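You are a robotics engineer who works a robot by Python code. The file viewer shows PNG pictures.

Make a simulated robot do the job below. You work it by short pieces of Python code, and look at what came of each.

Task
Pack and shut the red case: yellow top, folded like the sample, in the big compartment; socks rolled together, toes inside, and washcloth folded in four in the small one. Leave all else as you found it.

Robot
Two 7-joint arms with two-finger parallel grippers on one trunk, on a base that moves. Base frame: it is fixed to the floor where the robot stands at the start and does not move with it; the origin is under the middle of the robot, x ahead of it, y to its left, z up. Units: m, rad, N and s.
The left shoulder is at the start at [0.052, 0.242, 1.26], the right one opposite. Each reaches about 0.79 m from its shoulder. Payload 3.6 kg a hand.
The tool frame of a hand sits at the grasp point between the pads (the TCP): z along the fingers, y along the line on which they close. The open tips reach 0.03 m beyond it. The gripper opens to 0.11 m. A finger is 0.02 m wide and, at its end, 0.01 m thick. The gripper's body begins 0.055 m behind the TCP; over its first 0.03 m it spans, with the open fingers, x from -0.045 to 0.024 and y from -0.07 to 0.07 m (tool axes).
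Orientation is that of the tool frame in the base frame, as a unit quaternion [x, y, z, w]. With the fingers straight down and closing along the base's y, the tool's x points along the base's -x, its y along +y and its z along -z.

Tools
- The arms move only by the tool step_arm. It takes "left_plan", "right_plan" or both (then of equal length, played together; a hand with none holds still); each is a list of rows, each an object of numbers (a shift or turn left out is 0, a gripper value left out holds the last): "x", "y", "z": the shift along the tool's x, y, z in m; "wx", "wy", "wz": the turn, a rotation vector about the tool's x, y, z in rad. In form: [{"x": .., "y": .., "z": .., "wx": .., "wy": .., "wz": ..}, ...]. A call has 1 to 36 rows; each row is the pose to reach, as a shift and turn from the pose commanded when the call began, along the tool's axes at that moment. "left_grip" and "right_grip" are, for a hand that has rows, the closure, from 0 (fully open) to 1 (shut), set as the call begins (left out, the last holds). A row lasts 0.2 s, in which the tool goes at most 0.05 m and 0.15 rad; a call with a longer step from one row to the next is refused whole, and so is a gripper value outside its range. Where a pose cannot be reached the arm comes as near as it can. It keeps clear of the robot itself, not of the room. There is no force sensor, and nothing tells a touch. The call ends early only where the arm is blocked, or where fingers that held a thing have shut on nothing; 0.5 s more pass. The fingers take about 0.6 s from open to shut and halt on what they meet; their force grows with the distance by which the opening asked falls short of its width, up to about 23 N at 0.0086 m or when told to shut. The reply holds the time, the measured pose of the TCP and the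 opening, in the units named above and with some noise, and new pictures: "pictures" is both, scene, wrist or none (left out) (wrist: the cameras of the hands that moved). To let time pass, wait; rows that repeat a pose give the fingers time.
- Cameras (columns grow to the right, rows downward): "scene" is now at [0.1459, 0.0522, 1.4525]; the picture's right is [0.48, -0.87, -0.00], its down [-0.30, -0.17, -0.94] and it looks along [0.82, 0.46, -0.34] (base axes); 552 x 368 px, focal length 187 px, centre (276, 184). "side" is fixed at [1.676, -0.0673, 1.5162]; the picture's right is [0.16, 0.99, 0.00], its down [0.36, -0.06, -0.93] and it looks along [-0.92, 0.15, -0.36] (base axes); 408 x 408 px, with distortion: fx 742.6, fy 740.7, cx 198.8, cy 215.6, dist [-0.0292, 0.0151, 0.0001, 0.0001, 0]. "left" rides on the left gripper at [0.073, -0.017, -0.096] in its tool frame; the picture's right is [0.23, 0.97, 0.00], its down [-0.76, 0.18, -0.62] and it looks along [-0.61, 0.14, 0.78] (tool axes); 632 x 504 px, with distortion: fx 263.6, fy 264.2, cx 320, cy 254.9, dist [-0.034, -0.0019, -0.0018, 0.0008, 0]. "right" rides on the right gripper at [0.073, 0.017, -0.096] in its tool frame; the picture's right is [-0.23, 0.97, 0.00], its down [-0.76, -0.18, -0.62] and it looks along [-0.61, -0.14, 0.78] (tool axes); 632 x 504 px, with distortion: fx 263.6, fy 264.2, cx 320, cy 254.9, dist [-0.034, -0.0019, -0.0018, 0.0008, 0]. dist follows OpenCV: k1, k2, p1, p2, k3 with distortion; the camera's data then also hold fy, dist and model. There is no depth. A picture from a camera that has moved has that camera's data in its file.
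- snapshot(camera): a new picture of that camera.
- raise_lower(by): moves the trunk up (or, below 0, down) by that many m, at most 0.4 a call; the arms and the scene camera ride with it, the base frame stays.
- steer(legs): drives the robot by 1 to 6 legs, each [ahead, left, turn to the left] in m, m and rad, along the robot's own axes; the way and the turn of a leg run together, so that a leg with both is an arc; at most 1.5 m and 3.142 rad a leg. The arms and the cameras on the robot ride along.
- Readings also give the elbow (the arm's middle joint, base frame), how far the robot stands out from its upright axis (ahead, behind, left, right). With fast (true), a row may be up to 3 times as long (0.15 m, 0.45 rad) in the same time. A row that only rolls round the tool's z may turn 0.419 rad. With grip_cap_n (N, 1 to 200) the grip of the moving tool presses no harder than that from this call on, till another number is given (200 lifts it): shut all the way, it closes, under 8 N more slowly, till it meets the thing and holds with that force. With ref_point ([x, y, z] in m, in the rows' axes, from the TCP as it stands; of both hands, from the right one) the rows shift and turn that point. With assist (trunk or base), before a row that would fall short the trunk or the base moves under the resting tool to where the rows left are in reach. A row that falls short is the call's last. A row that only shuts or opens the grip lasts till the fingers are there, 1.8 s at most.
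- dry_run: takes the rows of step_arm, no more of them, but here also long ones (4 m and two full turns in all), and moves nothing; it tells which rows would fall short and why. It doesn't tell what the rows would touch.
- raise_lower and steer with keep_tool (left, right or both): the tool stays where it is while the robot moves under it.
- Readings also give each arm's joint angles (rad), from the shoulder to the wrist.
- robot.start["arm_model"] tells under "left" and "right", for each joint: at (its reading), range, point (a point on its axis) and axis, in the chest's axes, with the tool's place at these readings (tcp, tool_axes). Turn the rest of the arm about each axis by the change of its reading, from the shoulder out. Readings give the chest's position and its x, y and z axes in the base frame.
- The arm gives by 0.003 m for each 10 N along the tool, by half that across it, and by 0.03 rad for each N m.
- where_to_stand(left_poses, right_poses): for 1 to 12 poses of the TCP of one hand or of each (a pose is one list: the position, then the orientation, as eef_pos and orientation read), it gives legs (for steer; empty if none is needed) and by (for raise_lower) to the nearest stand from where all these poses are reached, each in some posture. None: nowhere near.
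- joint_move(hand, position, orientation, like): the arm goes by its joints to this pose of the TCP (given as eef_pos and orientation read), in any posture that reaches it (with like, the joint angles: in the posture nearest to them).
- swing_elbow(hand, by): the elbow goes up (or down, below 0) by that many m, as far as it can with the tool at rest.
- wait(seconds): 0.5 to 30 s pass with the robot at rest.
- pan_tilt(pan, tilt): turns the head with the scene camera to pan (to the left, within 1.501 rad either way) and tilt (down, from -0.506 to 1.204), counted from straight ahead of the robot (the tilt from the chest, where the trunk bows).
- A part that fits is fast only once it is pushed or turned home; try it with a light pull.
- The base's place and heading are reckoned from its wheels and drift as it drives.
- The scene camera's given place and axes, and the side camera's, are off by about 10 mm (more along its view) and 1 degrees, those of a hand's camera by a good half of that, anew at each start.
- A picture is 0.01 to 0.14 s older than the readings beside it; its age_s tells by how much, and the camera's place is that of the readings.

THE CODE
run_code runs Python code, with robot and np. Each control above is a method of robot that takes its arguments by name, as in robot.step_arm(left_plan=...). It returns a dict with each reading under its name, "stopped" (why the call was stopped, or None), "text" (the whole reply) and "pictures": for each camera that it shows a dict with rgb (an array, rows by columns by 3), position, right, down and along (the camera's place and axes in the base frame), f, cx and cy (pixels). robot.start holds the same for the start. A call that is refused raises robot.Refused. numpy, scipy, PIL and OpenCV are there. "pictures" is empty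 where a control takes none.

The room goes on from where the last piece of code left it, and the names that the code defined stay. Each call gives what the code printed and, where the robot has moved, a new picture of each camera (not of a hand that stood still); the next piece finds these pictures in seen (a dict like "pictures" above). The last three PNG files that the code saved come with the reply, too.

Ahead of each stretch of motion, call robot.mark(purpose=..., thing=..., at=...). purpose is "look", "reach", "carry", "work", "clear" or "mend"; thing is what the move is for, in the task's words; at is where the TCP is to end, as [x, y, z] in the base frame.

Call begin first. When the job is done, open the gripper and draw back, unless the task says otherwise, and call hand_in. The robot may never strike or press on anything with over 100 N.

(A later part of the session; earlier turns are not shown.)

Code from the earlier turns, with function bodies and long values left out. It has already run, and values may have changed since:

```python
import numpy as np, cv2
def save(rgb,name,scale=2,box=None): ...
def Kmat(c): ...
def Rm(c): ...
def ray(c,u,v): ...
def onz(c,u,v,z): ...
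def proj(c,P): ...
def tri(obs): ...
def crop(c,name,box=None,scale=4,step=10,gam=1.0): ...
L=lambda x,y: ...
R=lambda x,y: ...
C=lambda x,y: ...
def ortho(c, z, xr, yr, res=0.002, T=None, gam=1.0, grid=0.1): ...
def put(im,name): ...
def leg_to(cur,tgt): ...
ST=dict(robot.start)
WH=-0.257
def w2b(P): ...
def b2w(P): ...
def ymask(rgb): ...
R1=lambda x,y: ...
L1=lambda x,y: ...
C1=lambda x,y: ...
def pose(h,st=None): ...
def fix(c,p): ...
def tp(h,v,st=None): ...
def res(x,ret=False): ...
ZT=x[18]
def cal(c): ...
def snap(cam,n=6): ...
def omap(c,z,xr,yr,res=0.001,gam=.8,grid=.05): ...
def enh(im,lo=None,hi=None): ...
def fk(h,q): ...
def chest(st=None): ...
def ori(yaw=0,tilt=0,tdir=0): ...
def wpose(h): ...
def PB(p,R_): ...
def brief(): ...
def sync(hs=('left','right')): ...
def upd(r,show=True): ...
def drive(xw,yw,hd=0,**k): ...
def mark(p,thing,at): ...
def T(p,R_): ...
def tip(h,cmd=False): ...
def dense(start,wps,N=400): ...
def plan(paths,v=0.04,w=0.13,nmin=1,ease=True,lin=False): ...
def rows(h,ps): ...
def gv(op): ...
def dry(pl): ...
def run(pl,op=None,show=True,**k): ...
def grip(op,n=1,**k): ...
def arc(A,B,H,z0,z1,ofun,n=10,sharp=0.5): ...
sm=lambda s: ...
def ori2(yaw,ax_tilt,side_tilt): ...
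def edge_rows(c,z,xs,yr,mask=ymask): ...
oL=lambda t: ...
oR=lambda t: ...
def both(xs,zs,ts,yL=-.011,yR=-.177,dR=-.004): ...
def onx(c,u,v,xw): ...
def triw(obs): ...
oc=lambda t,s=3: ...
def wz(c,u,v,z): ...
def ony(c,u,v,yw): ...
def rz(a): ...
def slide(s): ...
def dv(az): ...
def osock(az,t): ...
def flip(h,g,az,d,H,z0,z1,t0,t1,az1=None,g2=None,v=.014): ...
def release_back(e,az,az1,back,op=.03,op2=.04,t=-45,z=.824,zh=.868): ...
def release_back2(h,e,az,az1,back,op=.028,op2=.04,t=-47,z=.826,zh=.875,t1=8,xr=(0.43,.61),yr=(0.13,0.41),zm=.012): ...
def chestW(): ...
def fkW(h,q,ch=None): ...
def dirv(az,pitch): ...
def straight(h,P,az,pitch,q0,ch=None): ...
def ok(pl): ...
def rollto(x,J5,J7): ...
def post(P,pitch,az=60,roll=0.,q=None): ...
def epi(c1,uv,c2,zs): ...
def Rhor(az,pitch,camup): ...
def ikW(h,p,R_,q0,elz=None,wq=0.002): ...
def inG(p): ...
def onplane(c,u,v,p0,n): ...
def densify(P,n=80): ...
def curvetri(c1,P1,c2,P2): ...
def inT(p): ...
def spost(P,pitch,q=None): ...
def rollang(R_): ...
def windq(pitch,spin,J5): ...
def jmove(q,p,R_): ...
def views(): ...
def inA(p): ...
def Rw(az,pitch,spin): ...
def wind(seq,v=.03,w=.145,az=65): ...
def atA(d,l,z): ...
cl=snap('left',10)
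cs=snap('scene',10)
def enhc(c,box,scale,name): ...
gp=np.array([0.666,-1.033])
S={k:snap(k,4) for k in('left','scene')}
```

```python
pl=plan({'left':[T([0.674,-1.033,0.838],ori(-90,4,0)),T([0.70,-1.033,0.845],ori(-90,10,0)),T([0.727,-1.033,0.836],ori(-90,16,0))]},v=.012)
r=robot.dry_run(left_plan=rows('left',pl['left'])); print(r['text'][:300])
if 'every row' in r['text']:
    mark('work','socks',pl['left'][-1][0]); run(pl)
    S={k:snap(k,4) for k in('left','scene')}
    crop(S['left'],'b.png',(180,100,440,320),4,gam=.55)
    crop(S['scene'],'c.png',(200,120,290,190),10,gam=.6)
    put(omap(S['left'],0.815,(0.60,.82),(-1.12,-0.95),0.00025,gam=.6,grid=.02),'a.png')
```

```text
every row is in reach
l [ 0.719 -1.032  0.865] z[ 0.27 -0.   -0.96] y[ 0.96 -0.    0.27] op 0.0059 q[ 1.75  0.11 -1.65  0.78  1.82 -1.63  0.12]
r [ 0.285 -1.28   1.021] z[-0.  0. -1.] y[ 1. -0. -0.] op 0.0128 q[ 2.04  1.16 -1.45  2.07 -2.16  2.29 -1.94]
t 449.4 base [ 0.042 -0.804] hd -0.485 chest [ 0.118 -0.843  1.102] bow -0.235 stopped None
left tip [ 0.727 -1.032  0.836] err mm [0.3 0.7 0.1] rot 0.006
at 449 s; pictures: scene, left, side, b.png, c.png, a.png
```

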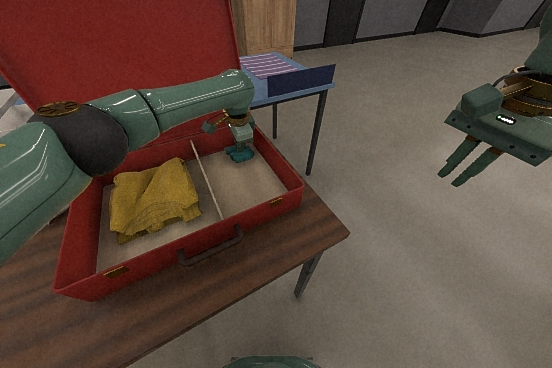

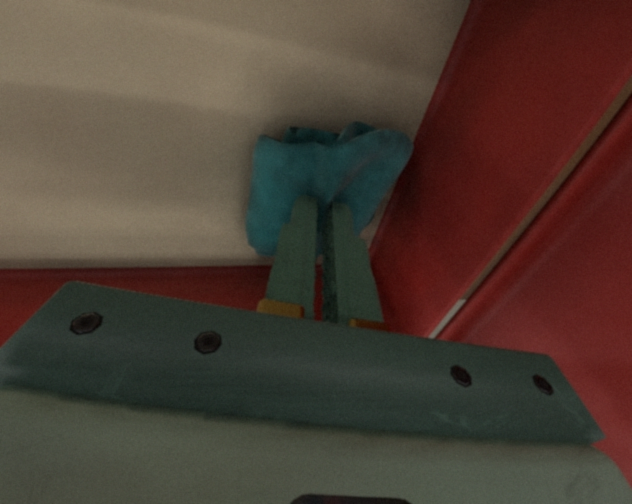

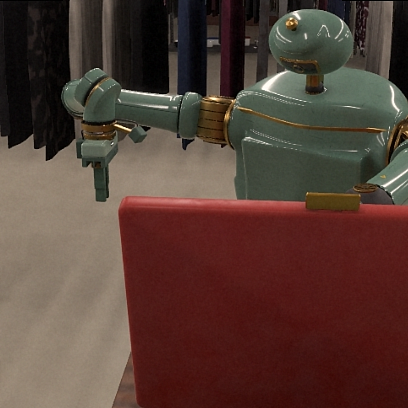

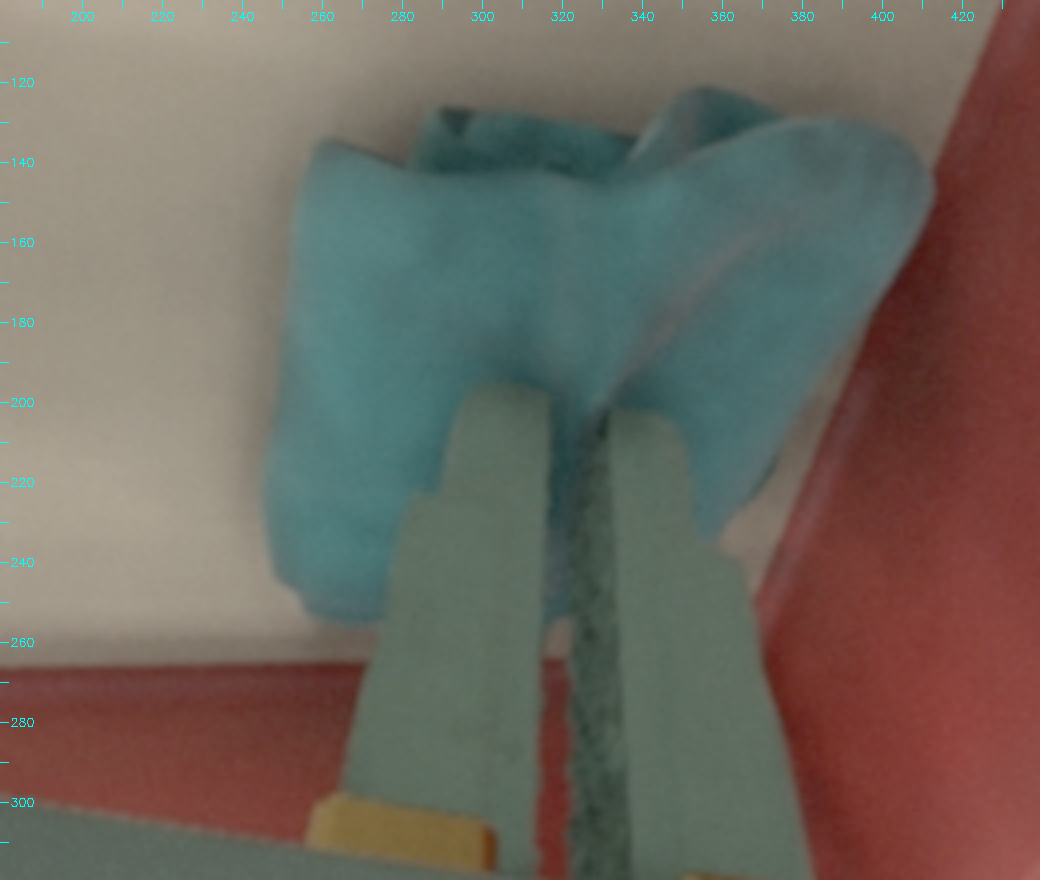

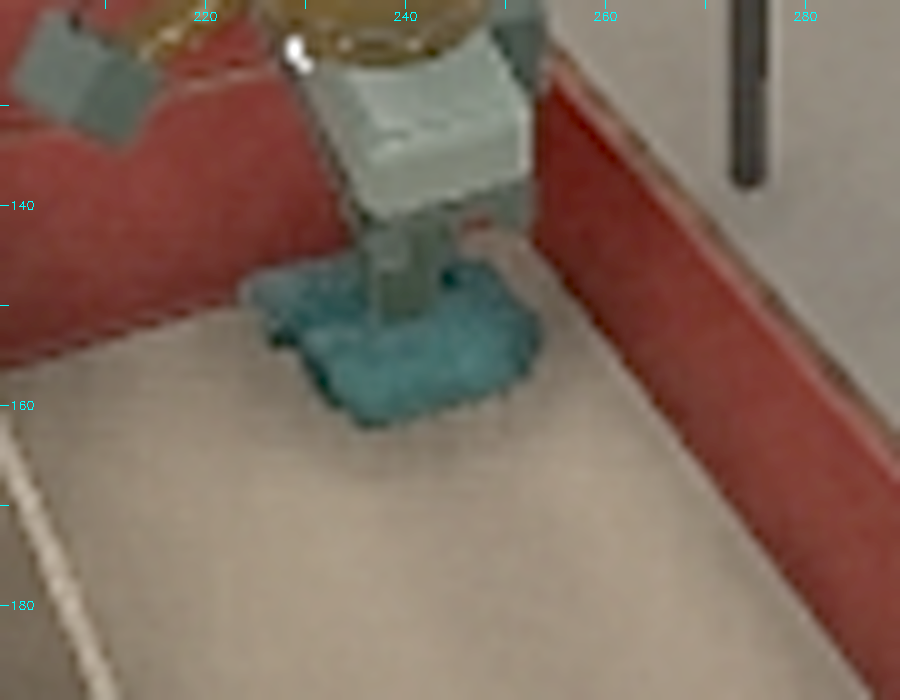

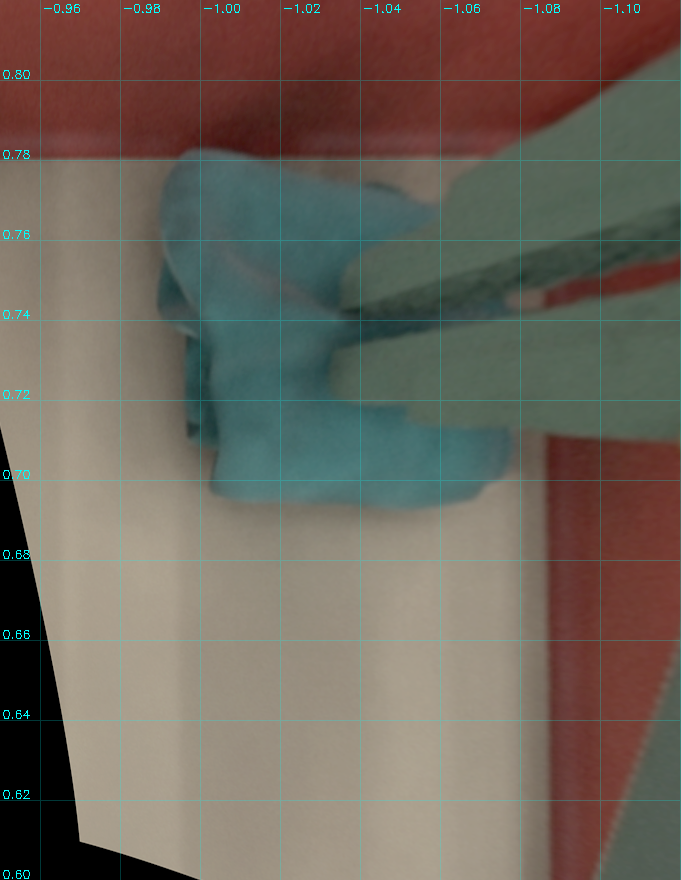

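```python
pl=plan({'left':[T([0.743,-1.033,0.848],ori(-90,21,0)),T([0.760,-1.033,0.852],ori(-90,26,0))]},v=.01)
r=robot.dry_run(left_plan=rows('left',pl['left'])); print(r['text'][:300])
if 'every row' in r['text']:
    mark('work','socks',pl['left'][-1][0]); run(pl)
    S={k:snap(k,4) for k in('left','scene')}
    crop(S['left'],'b.png',(180,100,440,320),4,gam=.55)
    crop(S['scene'],'c.png',(200,115,290,185),10,gam=.6)
    put(omap(S['left'],0.82,(0.60,.82),(-1.12,-0.95),0.00025,gam=.6,grid=.02),'a.png')
```

```text
every row is in reach
l [ 0.746 -1.032  0.879] z[ 0.44 -0.   -0.9 ] y[ 0.9  -0.    0.44] op 0.0057 q[ 1.77  0.12 -1.7   0.82  1.65 -1.54  0.15]
r [ 0.285 -1.28   1.021] z[-0.  0. -1.] y[ 1. -0. -0.] op 0.0128 q[ 2.04  1.16 -1.45  2.07 -2.16  2.29 -1.94]
t 450.9 base [ 0.042 -0.804] hd -0.485 chest [ 0.118 -0.843  1.102] bow -0.235 stopped None
left tip [ 0.76  -1.032  0.852] err mm [-0.4  0.9 -0.5] rot 0.003
at 451 s; pictures: scene, left, side, b.png, c.png, a.png
```

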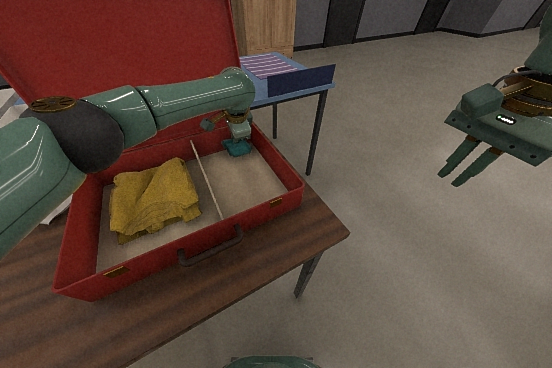

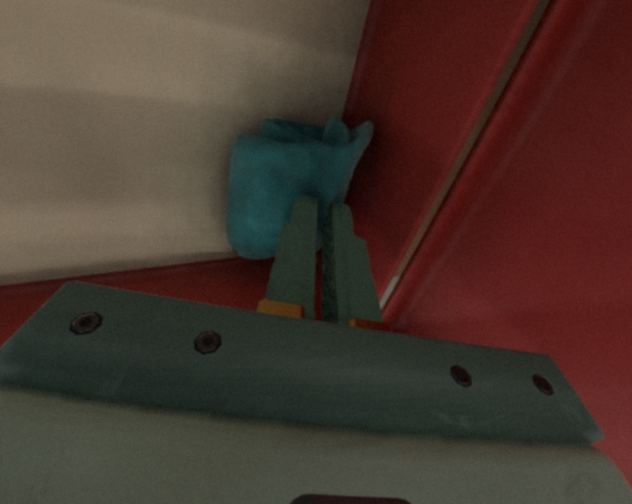

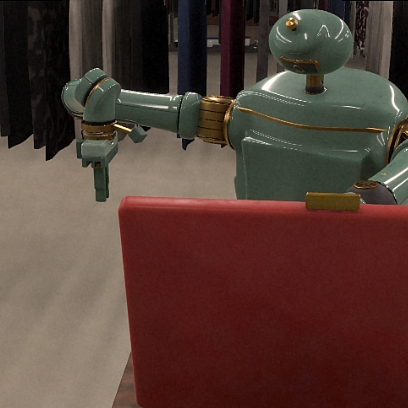

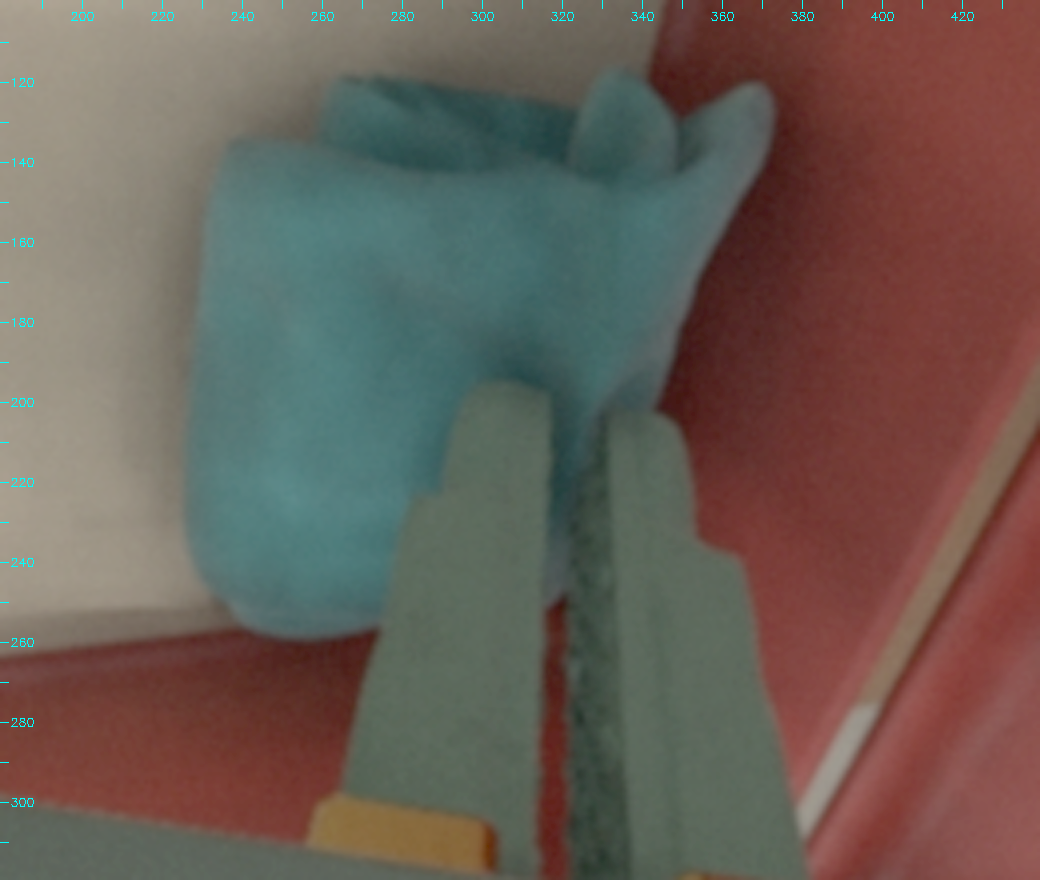

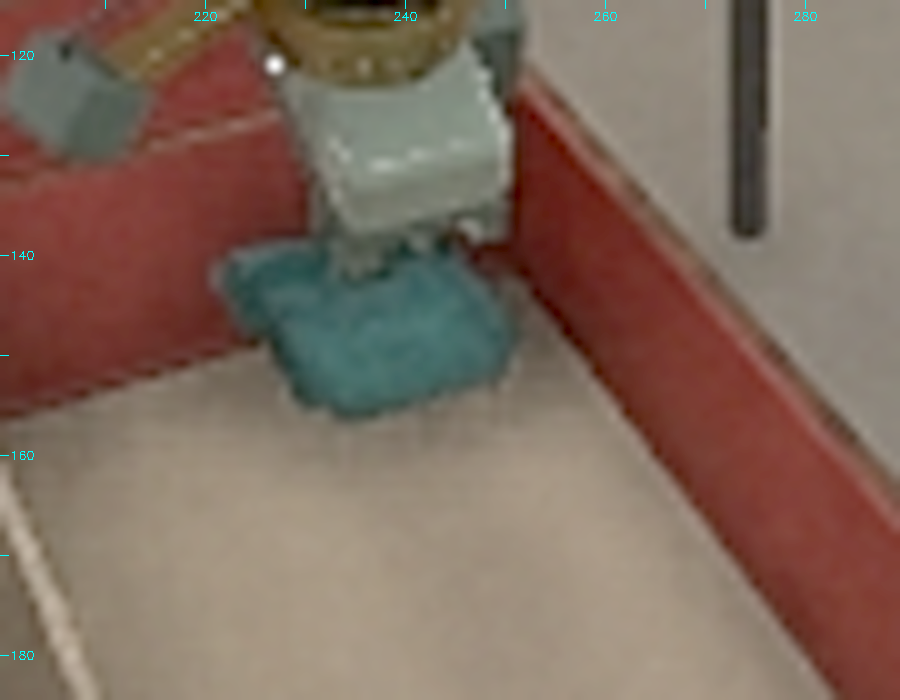

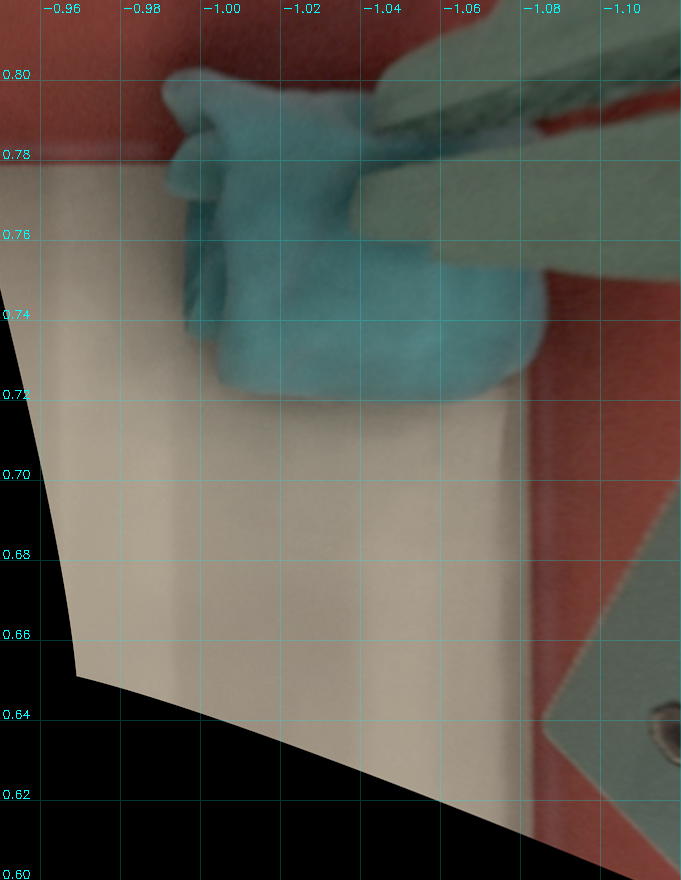

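```python
mark('work','socks',[0.745,-1.033,0.867])
run(plan({'left':[T([0.756,-1.033,0.840],ori(-90,24,0))]},nmin=2),show=False)
mark('clear','socks',[0.68,-0.99,0.98])
run(plan({'left':[T([0.751,-1.033,0.846],ori(-90,24,0))]},nmin=2),{'left':0.026},show=False)
run(plan({'left':[T([0.742,-1.031,0.875],ori(-90,22,0)),T([0.69,-0.985,0.955],ori(-90,16,0))]},v=.025))
S={k:snap(k,6) for k in('left','scene')}
crop(S['left'],'b.png',(260,100,440,260),6,gam=.55)
crop(S['scene'],'c.png',(200,115,290,185),10,gam=.6)
put(omap(S['left'],0.82,(0.60,.82),(-1.12,-0.95),0.00025,gam=.6,grid=.02),'a.png')
```

```text
l [ 0.682 -0.984  0.983] z[ 0.27  0.   -0.96] y[0.96 0.   0.27] op 0.0256 q[ 1.98  0.35 -1.64  1.25  2.07 -1.91  0.43]
r [ 0.285 -1.28   1.02 ] z[-0.  0. -1.] y[ 1. -0. -0.] op 0.0128 q[ 2.03  1.16 -1.45  2.07 -2.16  2.28 -1.94]
t 454.9 base [ 0.042 -0.804] hd -0.485 chest [ 0.118 -0.843  1.103] bow -0.234 stopped None
left tip [ 0.69  -0.984  0.955] err mm [ 0.3  0.5 -0.4] rot 0.003
at 455 s; pictures: scene, left, side, b.png, c.png, a.png
```

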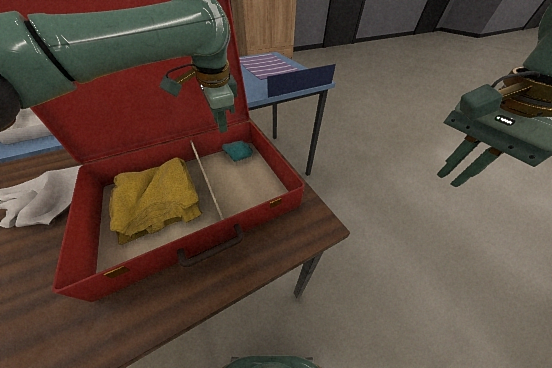

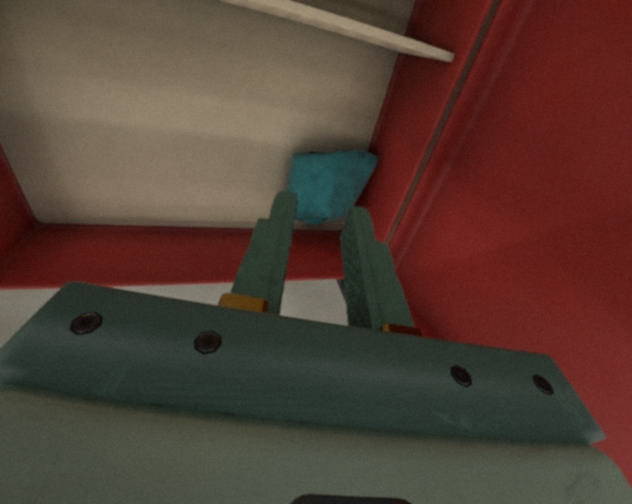

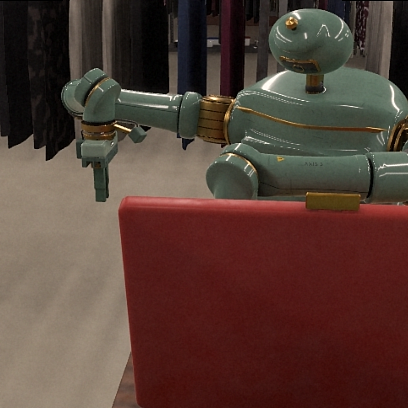

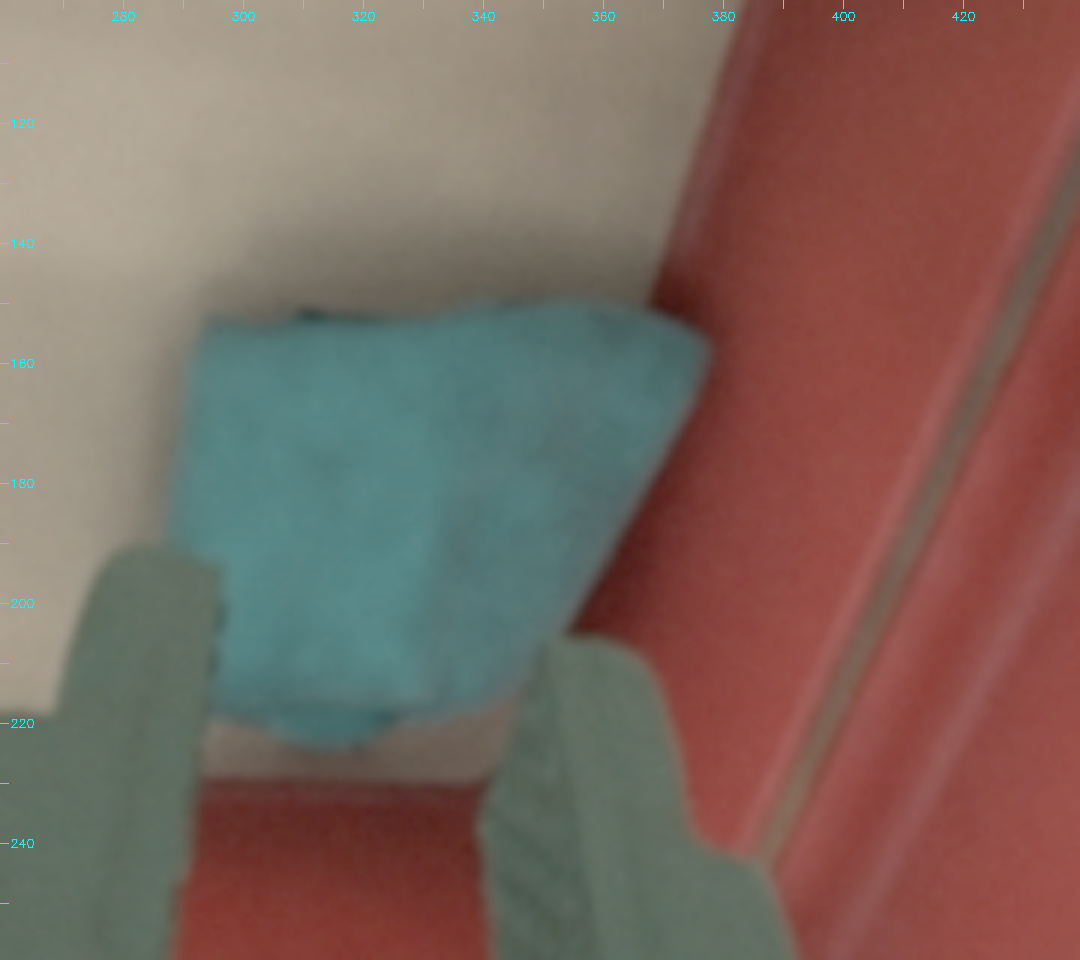

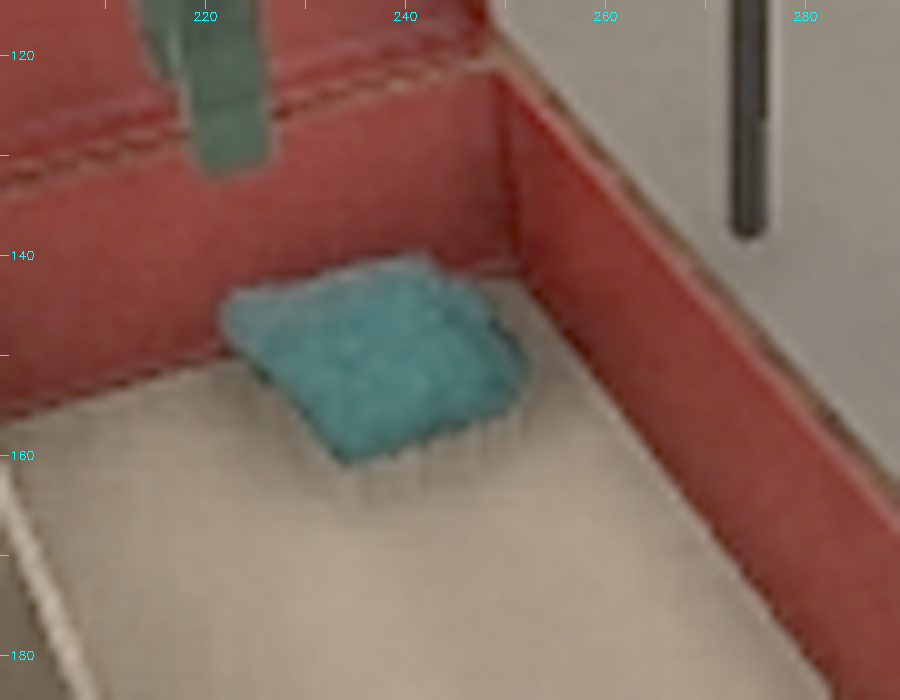

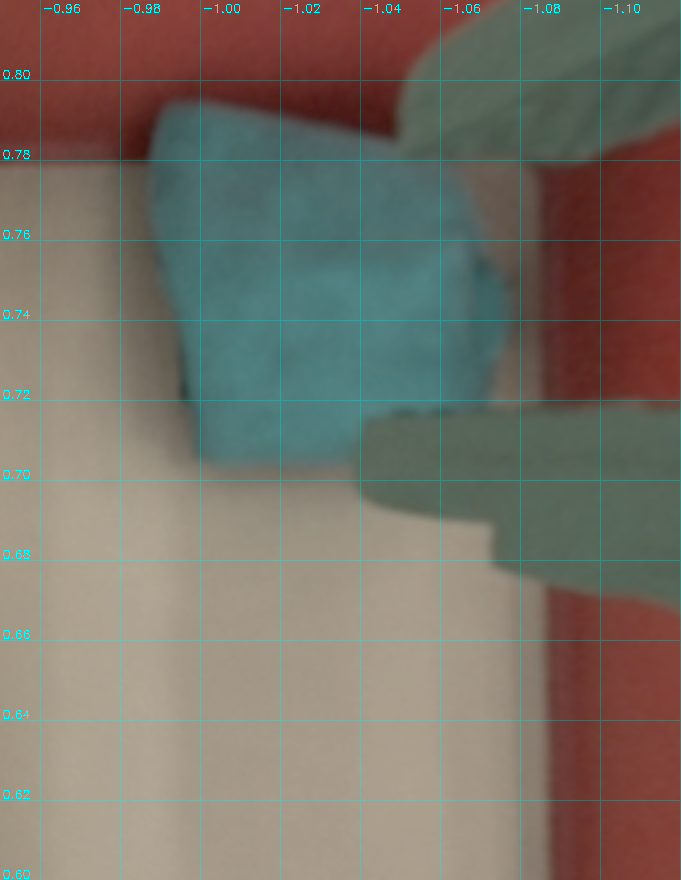

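```python
import inspect
brief()
c=snap('scene',1); s=snap('side',1)
```

```text
l [ 0.682 -0.984  0.983] z[ 0.27  0.   -0.96] y[0.96 0.   0.27] op 0.0256 q[ 1.98  0.35 -1.64  1.25  2.07 -1.91  0.43]
r [ 0.285 -1.28   1.02 ] z[-0.  0. -1.] y[ 1. -0. -0.] op 0.0128 q[ 2.03  1.16 -1.45  2.07 -2.16  2.28 -1.94]
t 454.9 base [ 0.042 -0.804] hd -0.485 chest [ 0.118 -0.843  1.103] bow -0.234 stopped None
at 455 s; pictures: none, as the robot has not moved
```

```python
c=snap('scene',6); s=snap('side',6)
crop(c,'a.png',None,2,20)
crop(s,'b.png',None,2,20)
put(omap(c,ZT+0.005,(0.3,1.1),(-1.2,0.3),0.0015),'c.png')
```

```text
at 455 s; pictures: a.png, b.png, c.png
```

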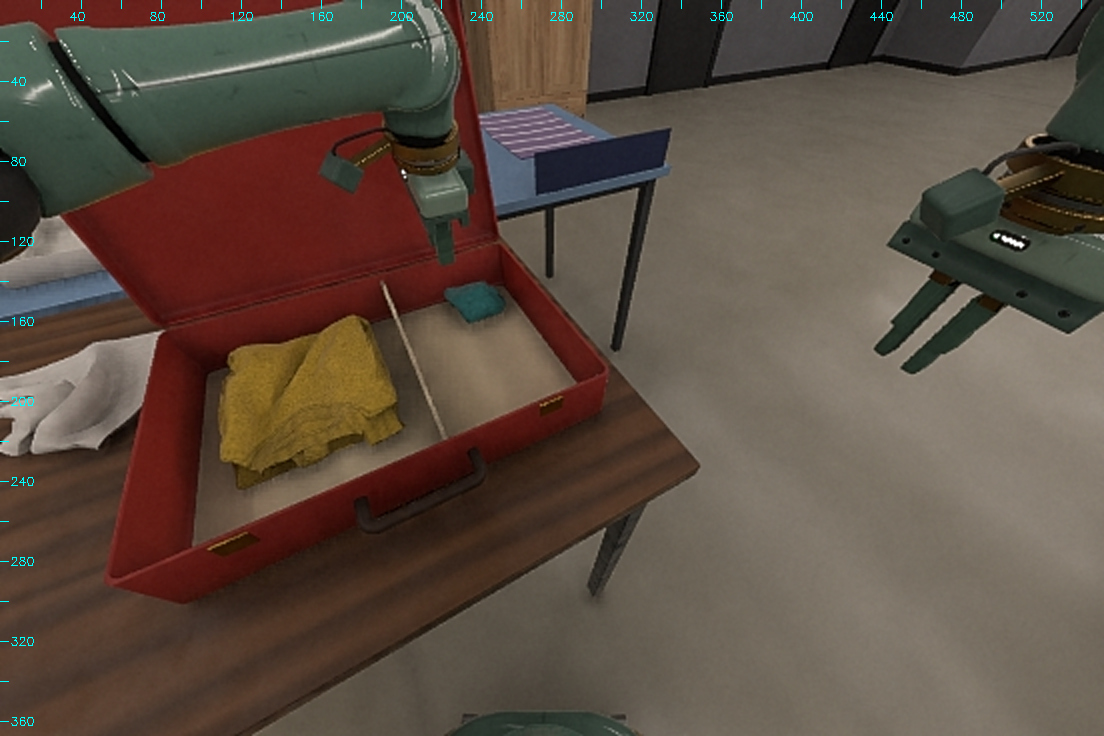

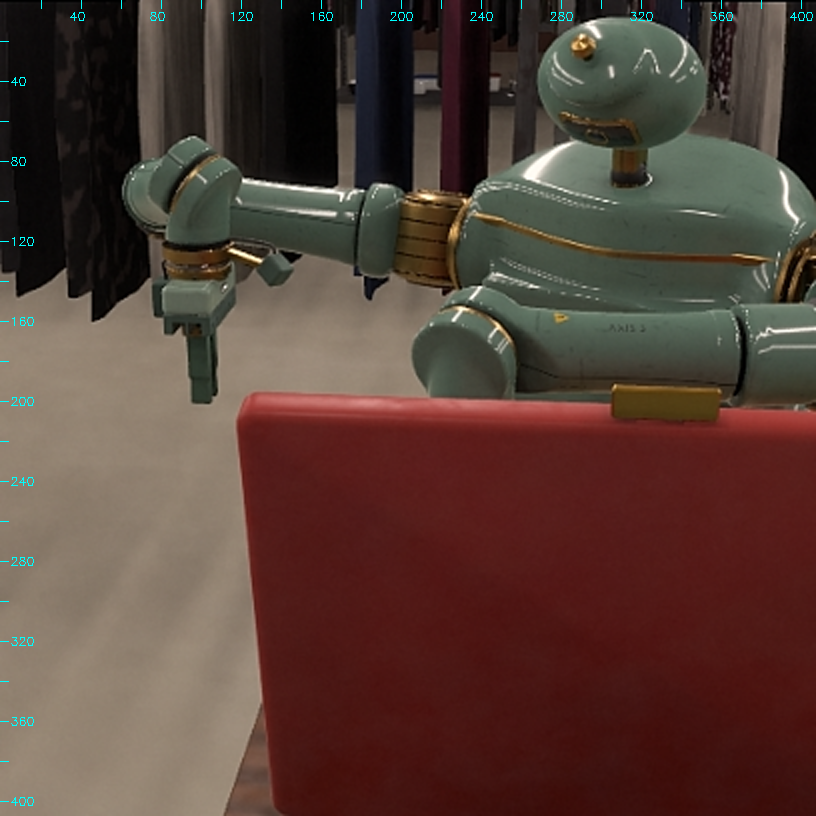

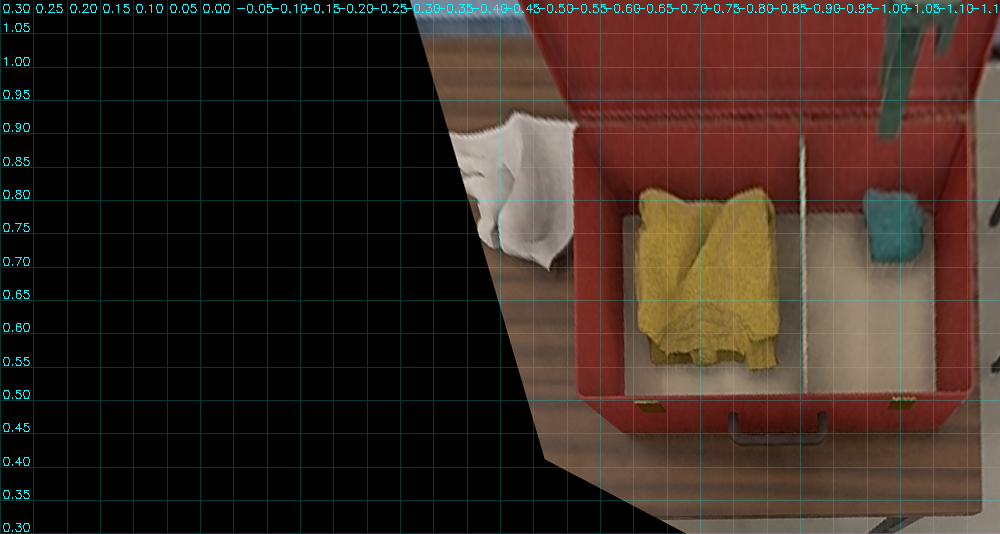

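```python
def rf(a,l,z):
    b=ST['robot x, y, heading']; p=b2w([b[0],b[1],0]); h=b[2]-WH
    return np.array([p[0]+a*np.cos(h)-l*np.sin(h),p[1]+a*np.sin(h)+l*np.cos(h),z])
hd=np.degrees(ST['robot x, y, heading'][2]-WH)
sync()
pl=plan({'left':[T(rf(0.47,0.17,0.97),ori(hd-25,8,hd))],'right':[T(rf(0.46,-0.25,0.97),ori(hd-10,8,hd))]})
ok(pl)
print(rf(0.47,0.17,0.97),rf(0.46,-0.25,0.97))
# path of base
cur=ST['robot x, y, heading']; t=w2b([0.11,-0.34,0]); lg=leg_to(cur,(t[0],t[1],WH)); print(lg)
for s in np.linspace(0,1,6):
    th=lg[2]*s
    M=np.array([[np.sin(th),-(1-np.cos(th))],[1-np.cos(th),np.sin(th)]])/lg[2]
    d=M@np.array(lg[:2]); h=cur[2]
    p=[cur[0]+np.cos(h)*d[0]-np.sin(h)*d[1],cur[1]+np.sin(h)*d[0]+np.cos(h)*d[1],0]
    print(b2w(p)[:2],h+th-WH)
print([k for k in ST.keys()])
print(ST.get('robot stands out'))
```

```text
DRY 9 every row is in reach
[ 0.537 -0.872  0.97 ] [ 0.332 -1.239  0.97 ]
[-0.04526377392167318, 0.47102773452330077, 0.485]
[ 0.042 -0.804] -0.485
[ 0.073 -0.714] -0.388
[ 0.096 -0.623] -0.29100000000000004
[ 0.11  -0.529] -0.19399999999999995
[ 0.114 -0.434] -0.09699999999999998
[ 0.11 -0.34] 0.0
['stopped', 't', 'left_eef_pos', 'left_orientation', 'left_opening', 'left_joint angles', 'left_elbow', 'right_eef_pos', 'right_orientation', 'right_opening', 'right_joint angles', 'right_elbow', 'trunk travel left (down, up)', 'robot x, y, heading', 'stands out', 'chest position', 'chest axes', 'head pan, tilt', 'taken', "left joints allow a turn about the tool's z of", "right joints allow a turn about the tool's z of", 'left hand out of reach, approached as far as the arm can', 'right hand out of reach, approached as far as the arm can']
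None
at 455 s; pictures: scene, side
```

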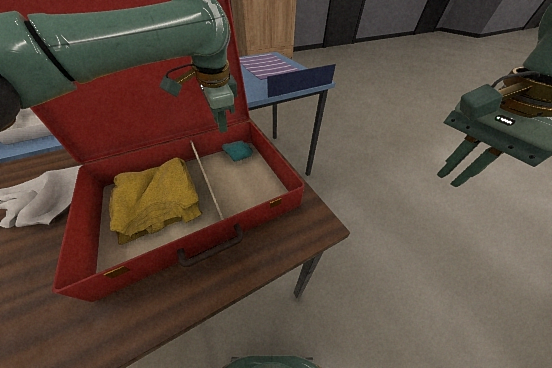

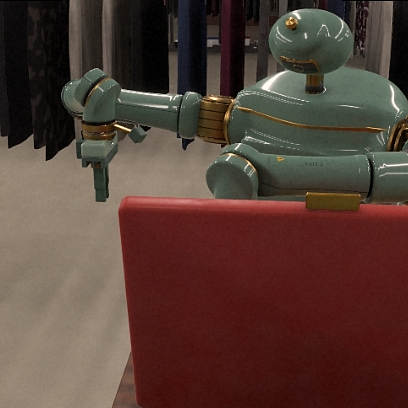

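```python
p=rf(0.48,0.14,0.97)
pl=plan({'left':[T(p,ori(hd-25,10,hd-20))]})
mark('reach','washcloth',p)
run(pl,{'left':0.032},show=False)
mark('reach','washcloth',[0.59,-0.26,1.0])
r=drive(0.11,-0.40,0.0); brief()
c=snap('scene',6); l=snap('left',6)
crop(c,'a.png',None,2,20)
crop(l,'b.png',None,2,20)
put(omap(c,ZT+0.005,(0.4,1.05),(-0.8,-0.1),0.0008),'c.png')
```

```text
l [ 0.585 -0.266  0.999] z[ 0.16 -0.06 -0.99] y[0.43 0.9  0.02] op 0.0315 q[ 2.2   0.71 -1.74  2.05  2.26 -1.71  1.41]
r [ 0.544 -0.716  1.021] z[-0. -0. -1.] y[ 0.89  0.46 -0.  ] op 0.0128 q[ 2.03  1.16 -1.45  2.07 -2.16  2.28 -1.94]
t 459.6 base [ 0.111 -0.407] hd -0.005 chest [ 0.194 -0.405  1.103] bow -0.234 stopped None
l [ 0.585 -0.266  0.999] z[ 0.16 -0.06 -0.99] y[0.43 0.9  0.02] op 0.0315 q[ 2.2   0.71 -1.74  2.05  2.26 -1.71  1.41]
r [ 0.544 -0.716  1.021] z[-0. -0. -1.] y[ 0.89  0.46 -0.  ] op 0.0128 q[ 2.03  1.16 -1.45  2.07 -2.16  2.28 -1.94]
t 459.6 base [ 0.111 -0.407] hd -0.005 chest [ 0.194 -0.405  1.103] bow -0.234 stopped None
at 460 s; pictures: scene, right, left, side, a.png, b.png, c.png
```

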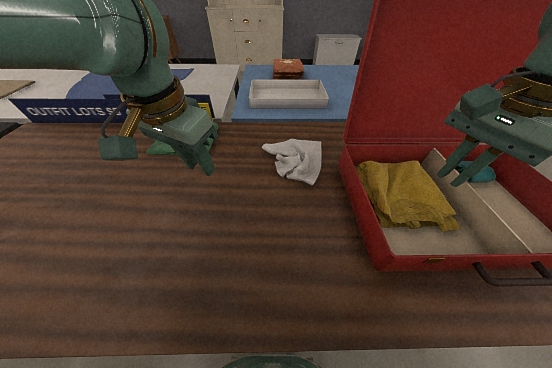

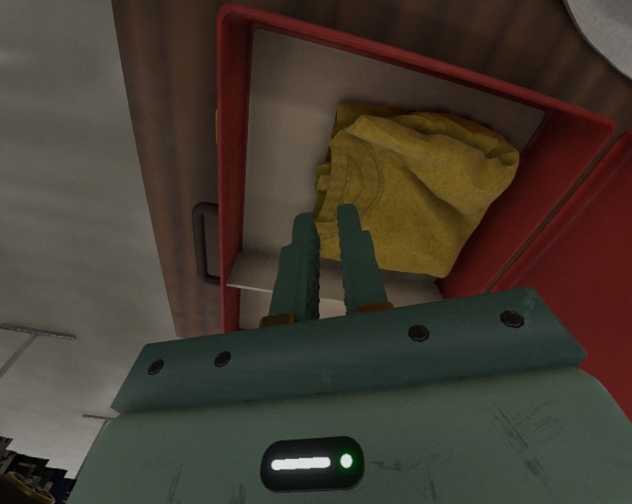

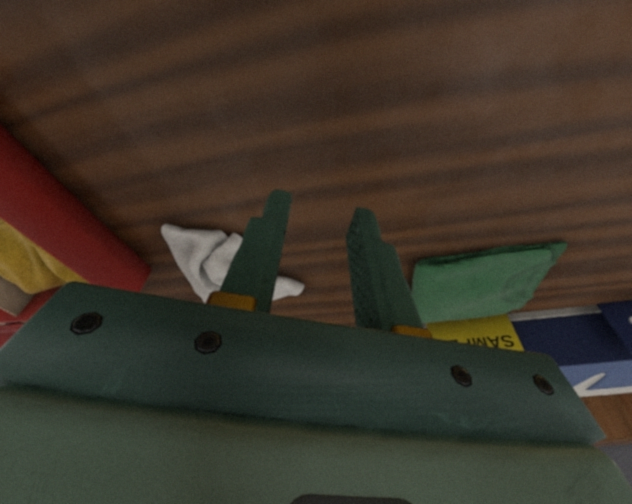

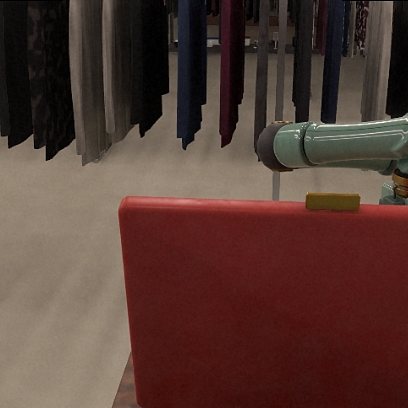

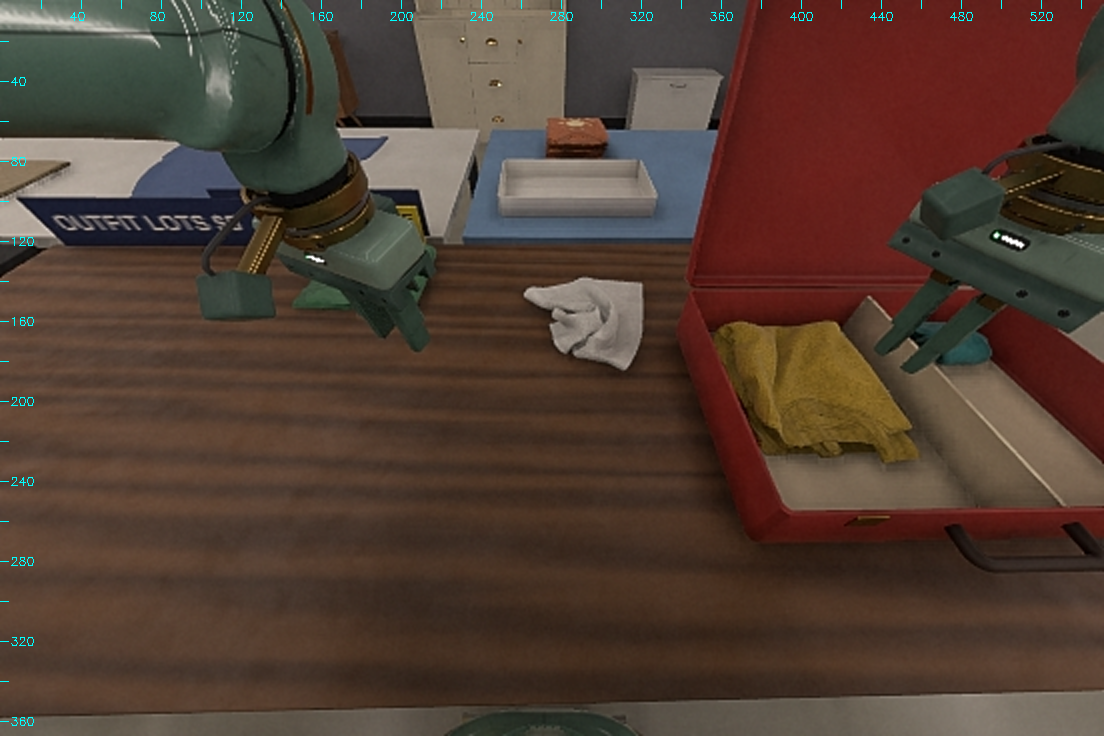

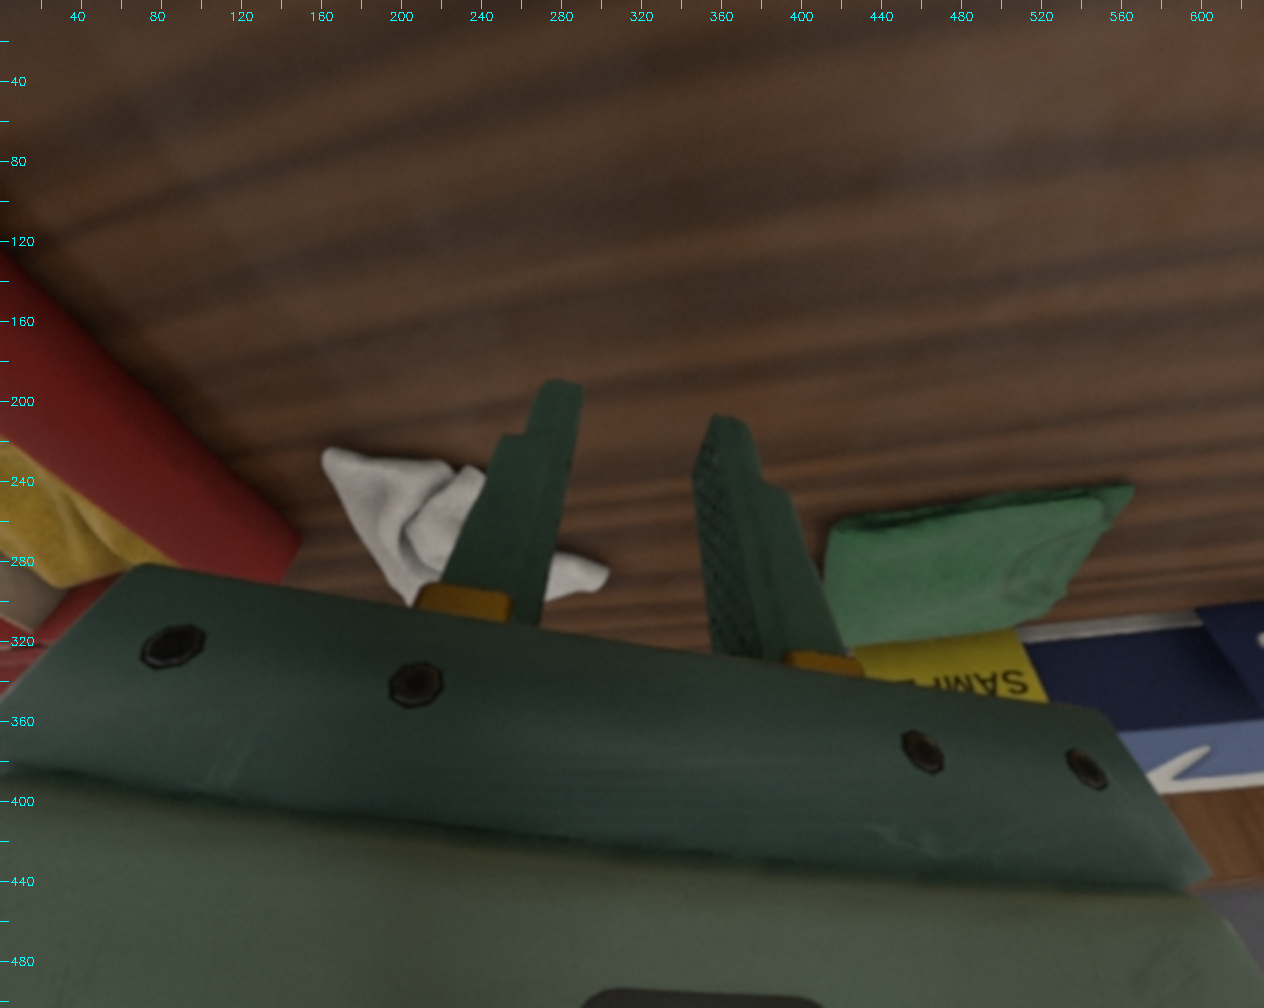

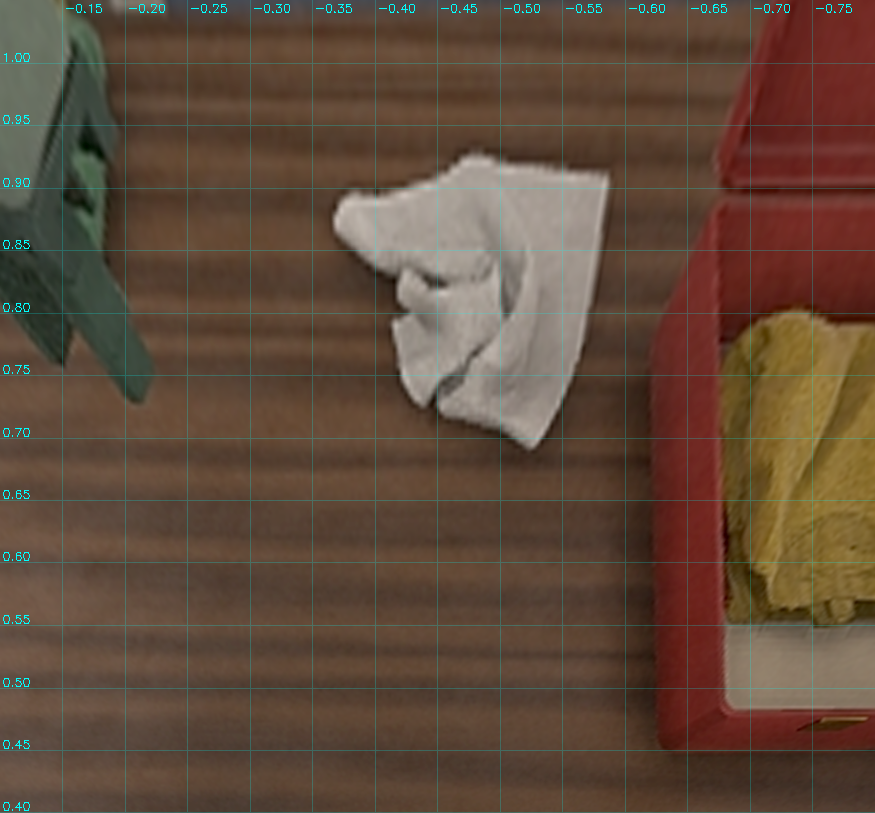

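```python
c=snap('scene',12)
crop(c,'a.png',(250,125,340,195),12,5,1.3)
crop(l,'b.png',(150,205,320,315),6,10,1.2)
print(wz(c,312.5,184,ZT+.003),wz(l,161,225,ZT+.003),triw([(c,312.5,184),(l,161,225)]))
print(wz(c,320.5,141,ZT+.003))
```

```text
[ 0.696 -0.528  0.802] [ 0.696 -0.535  0.802] (array([ 0.69 , -0.527,  0.809]), [array([ 0.1, -0.2]), array([ 0. , -0.5])])
[ 0.912 -0.588  0.802]
at 460 s; pictures: a.png, b.png
```

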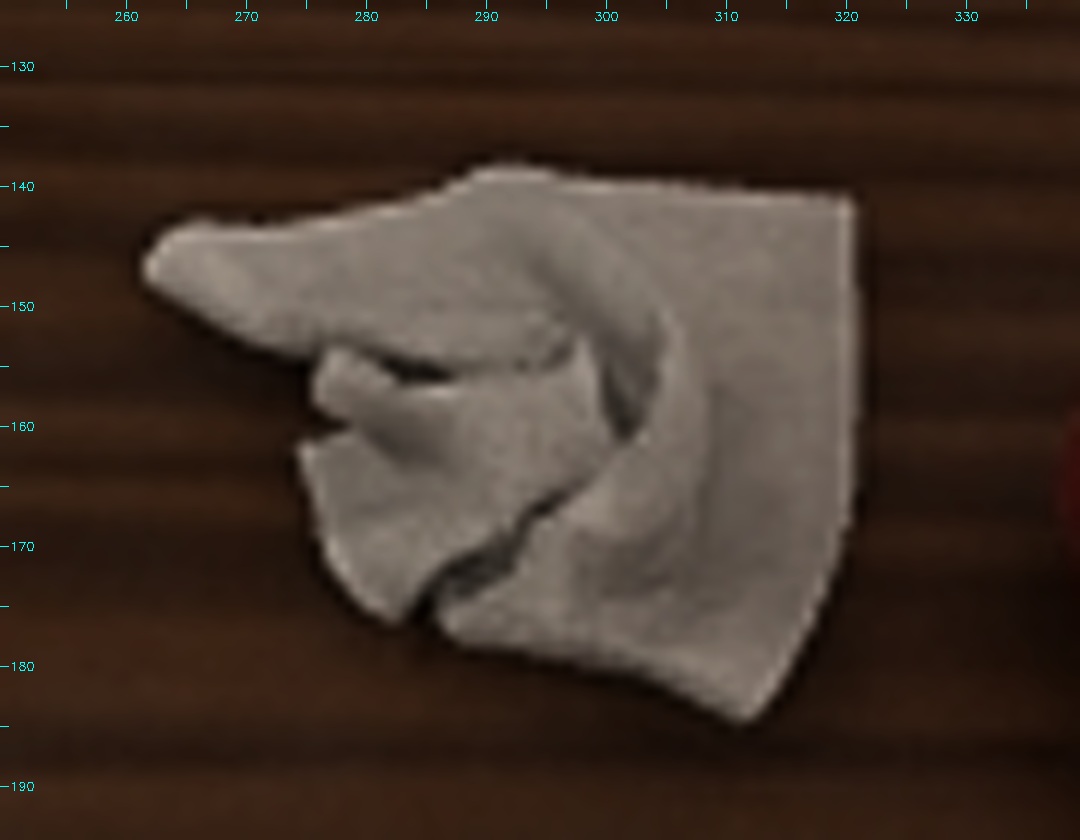

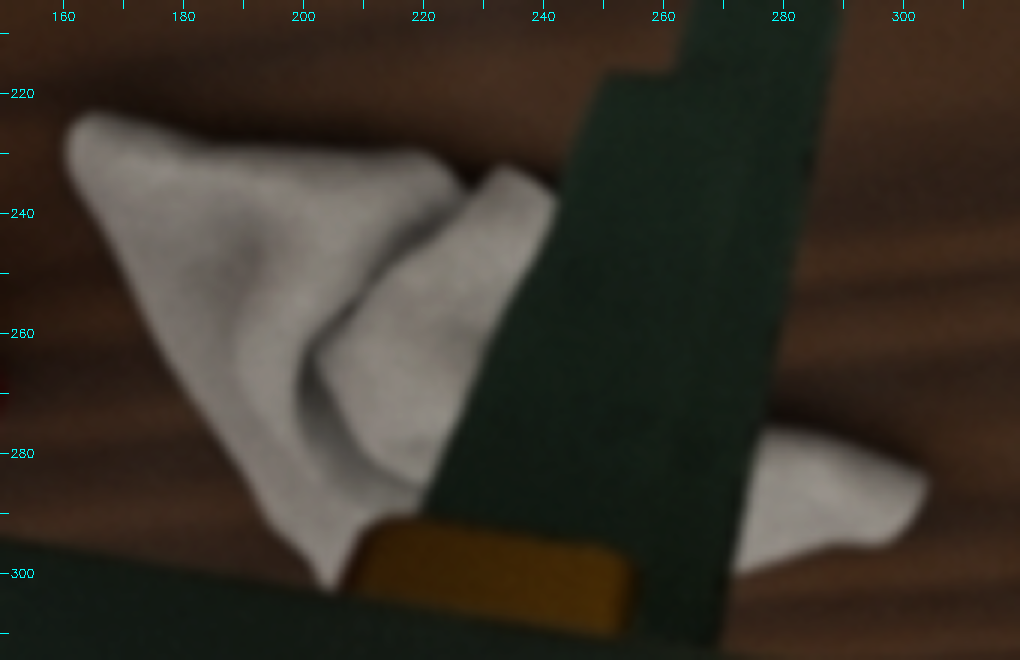

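```python
p=[0.675,-0.505,0.875]
pl=plan({'left':[T(p,ori(-18,15,-30))]})
ok(pl)
mark('reach','washcloth',p)
run(pl)
l=snap('left',8)
crop(l,'a.png',(120,80,480,360),3,10,1.0)
put(omap(l,ZT+0.005,(0.62,0.95),(-0.65,-0.33),0.0004),'c.png')
```

```text
DRY 8 every row is in reach
l [ 0.669 -0.501  0.905] z[ 0.22 -0.13 -0.97] y[ 0.32  0.95 -0.05] op 0.0315 q[ 1.91 -0.04 -1.74  1.28  1.96 -1.49  1.47]
r [ 0.544 -0.716  1.02 ] z[-0. -0. -1.] y[ 0.89  0.46 -0.  ] op 0.0128 q[ 2.03  1.16 -1.45  2.07 -2.16  2.28 -1.94]
t 462.3 base [ 0.111 -0.407] hd -0.005 chest [ 0.194 -0.406  1.103] bow -0.234 stopped None
left tip [ 0.675 -0.505  0.876] err mm [ 0.5 -0.1  0.5] rot 0.005
at 462 s; pictures: scene, left, side, a.png, c.png
```

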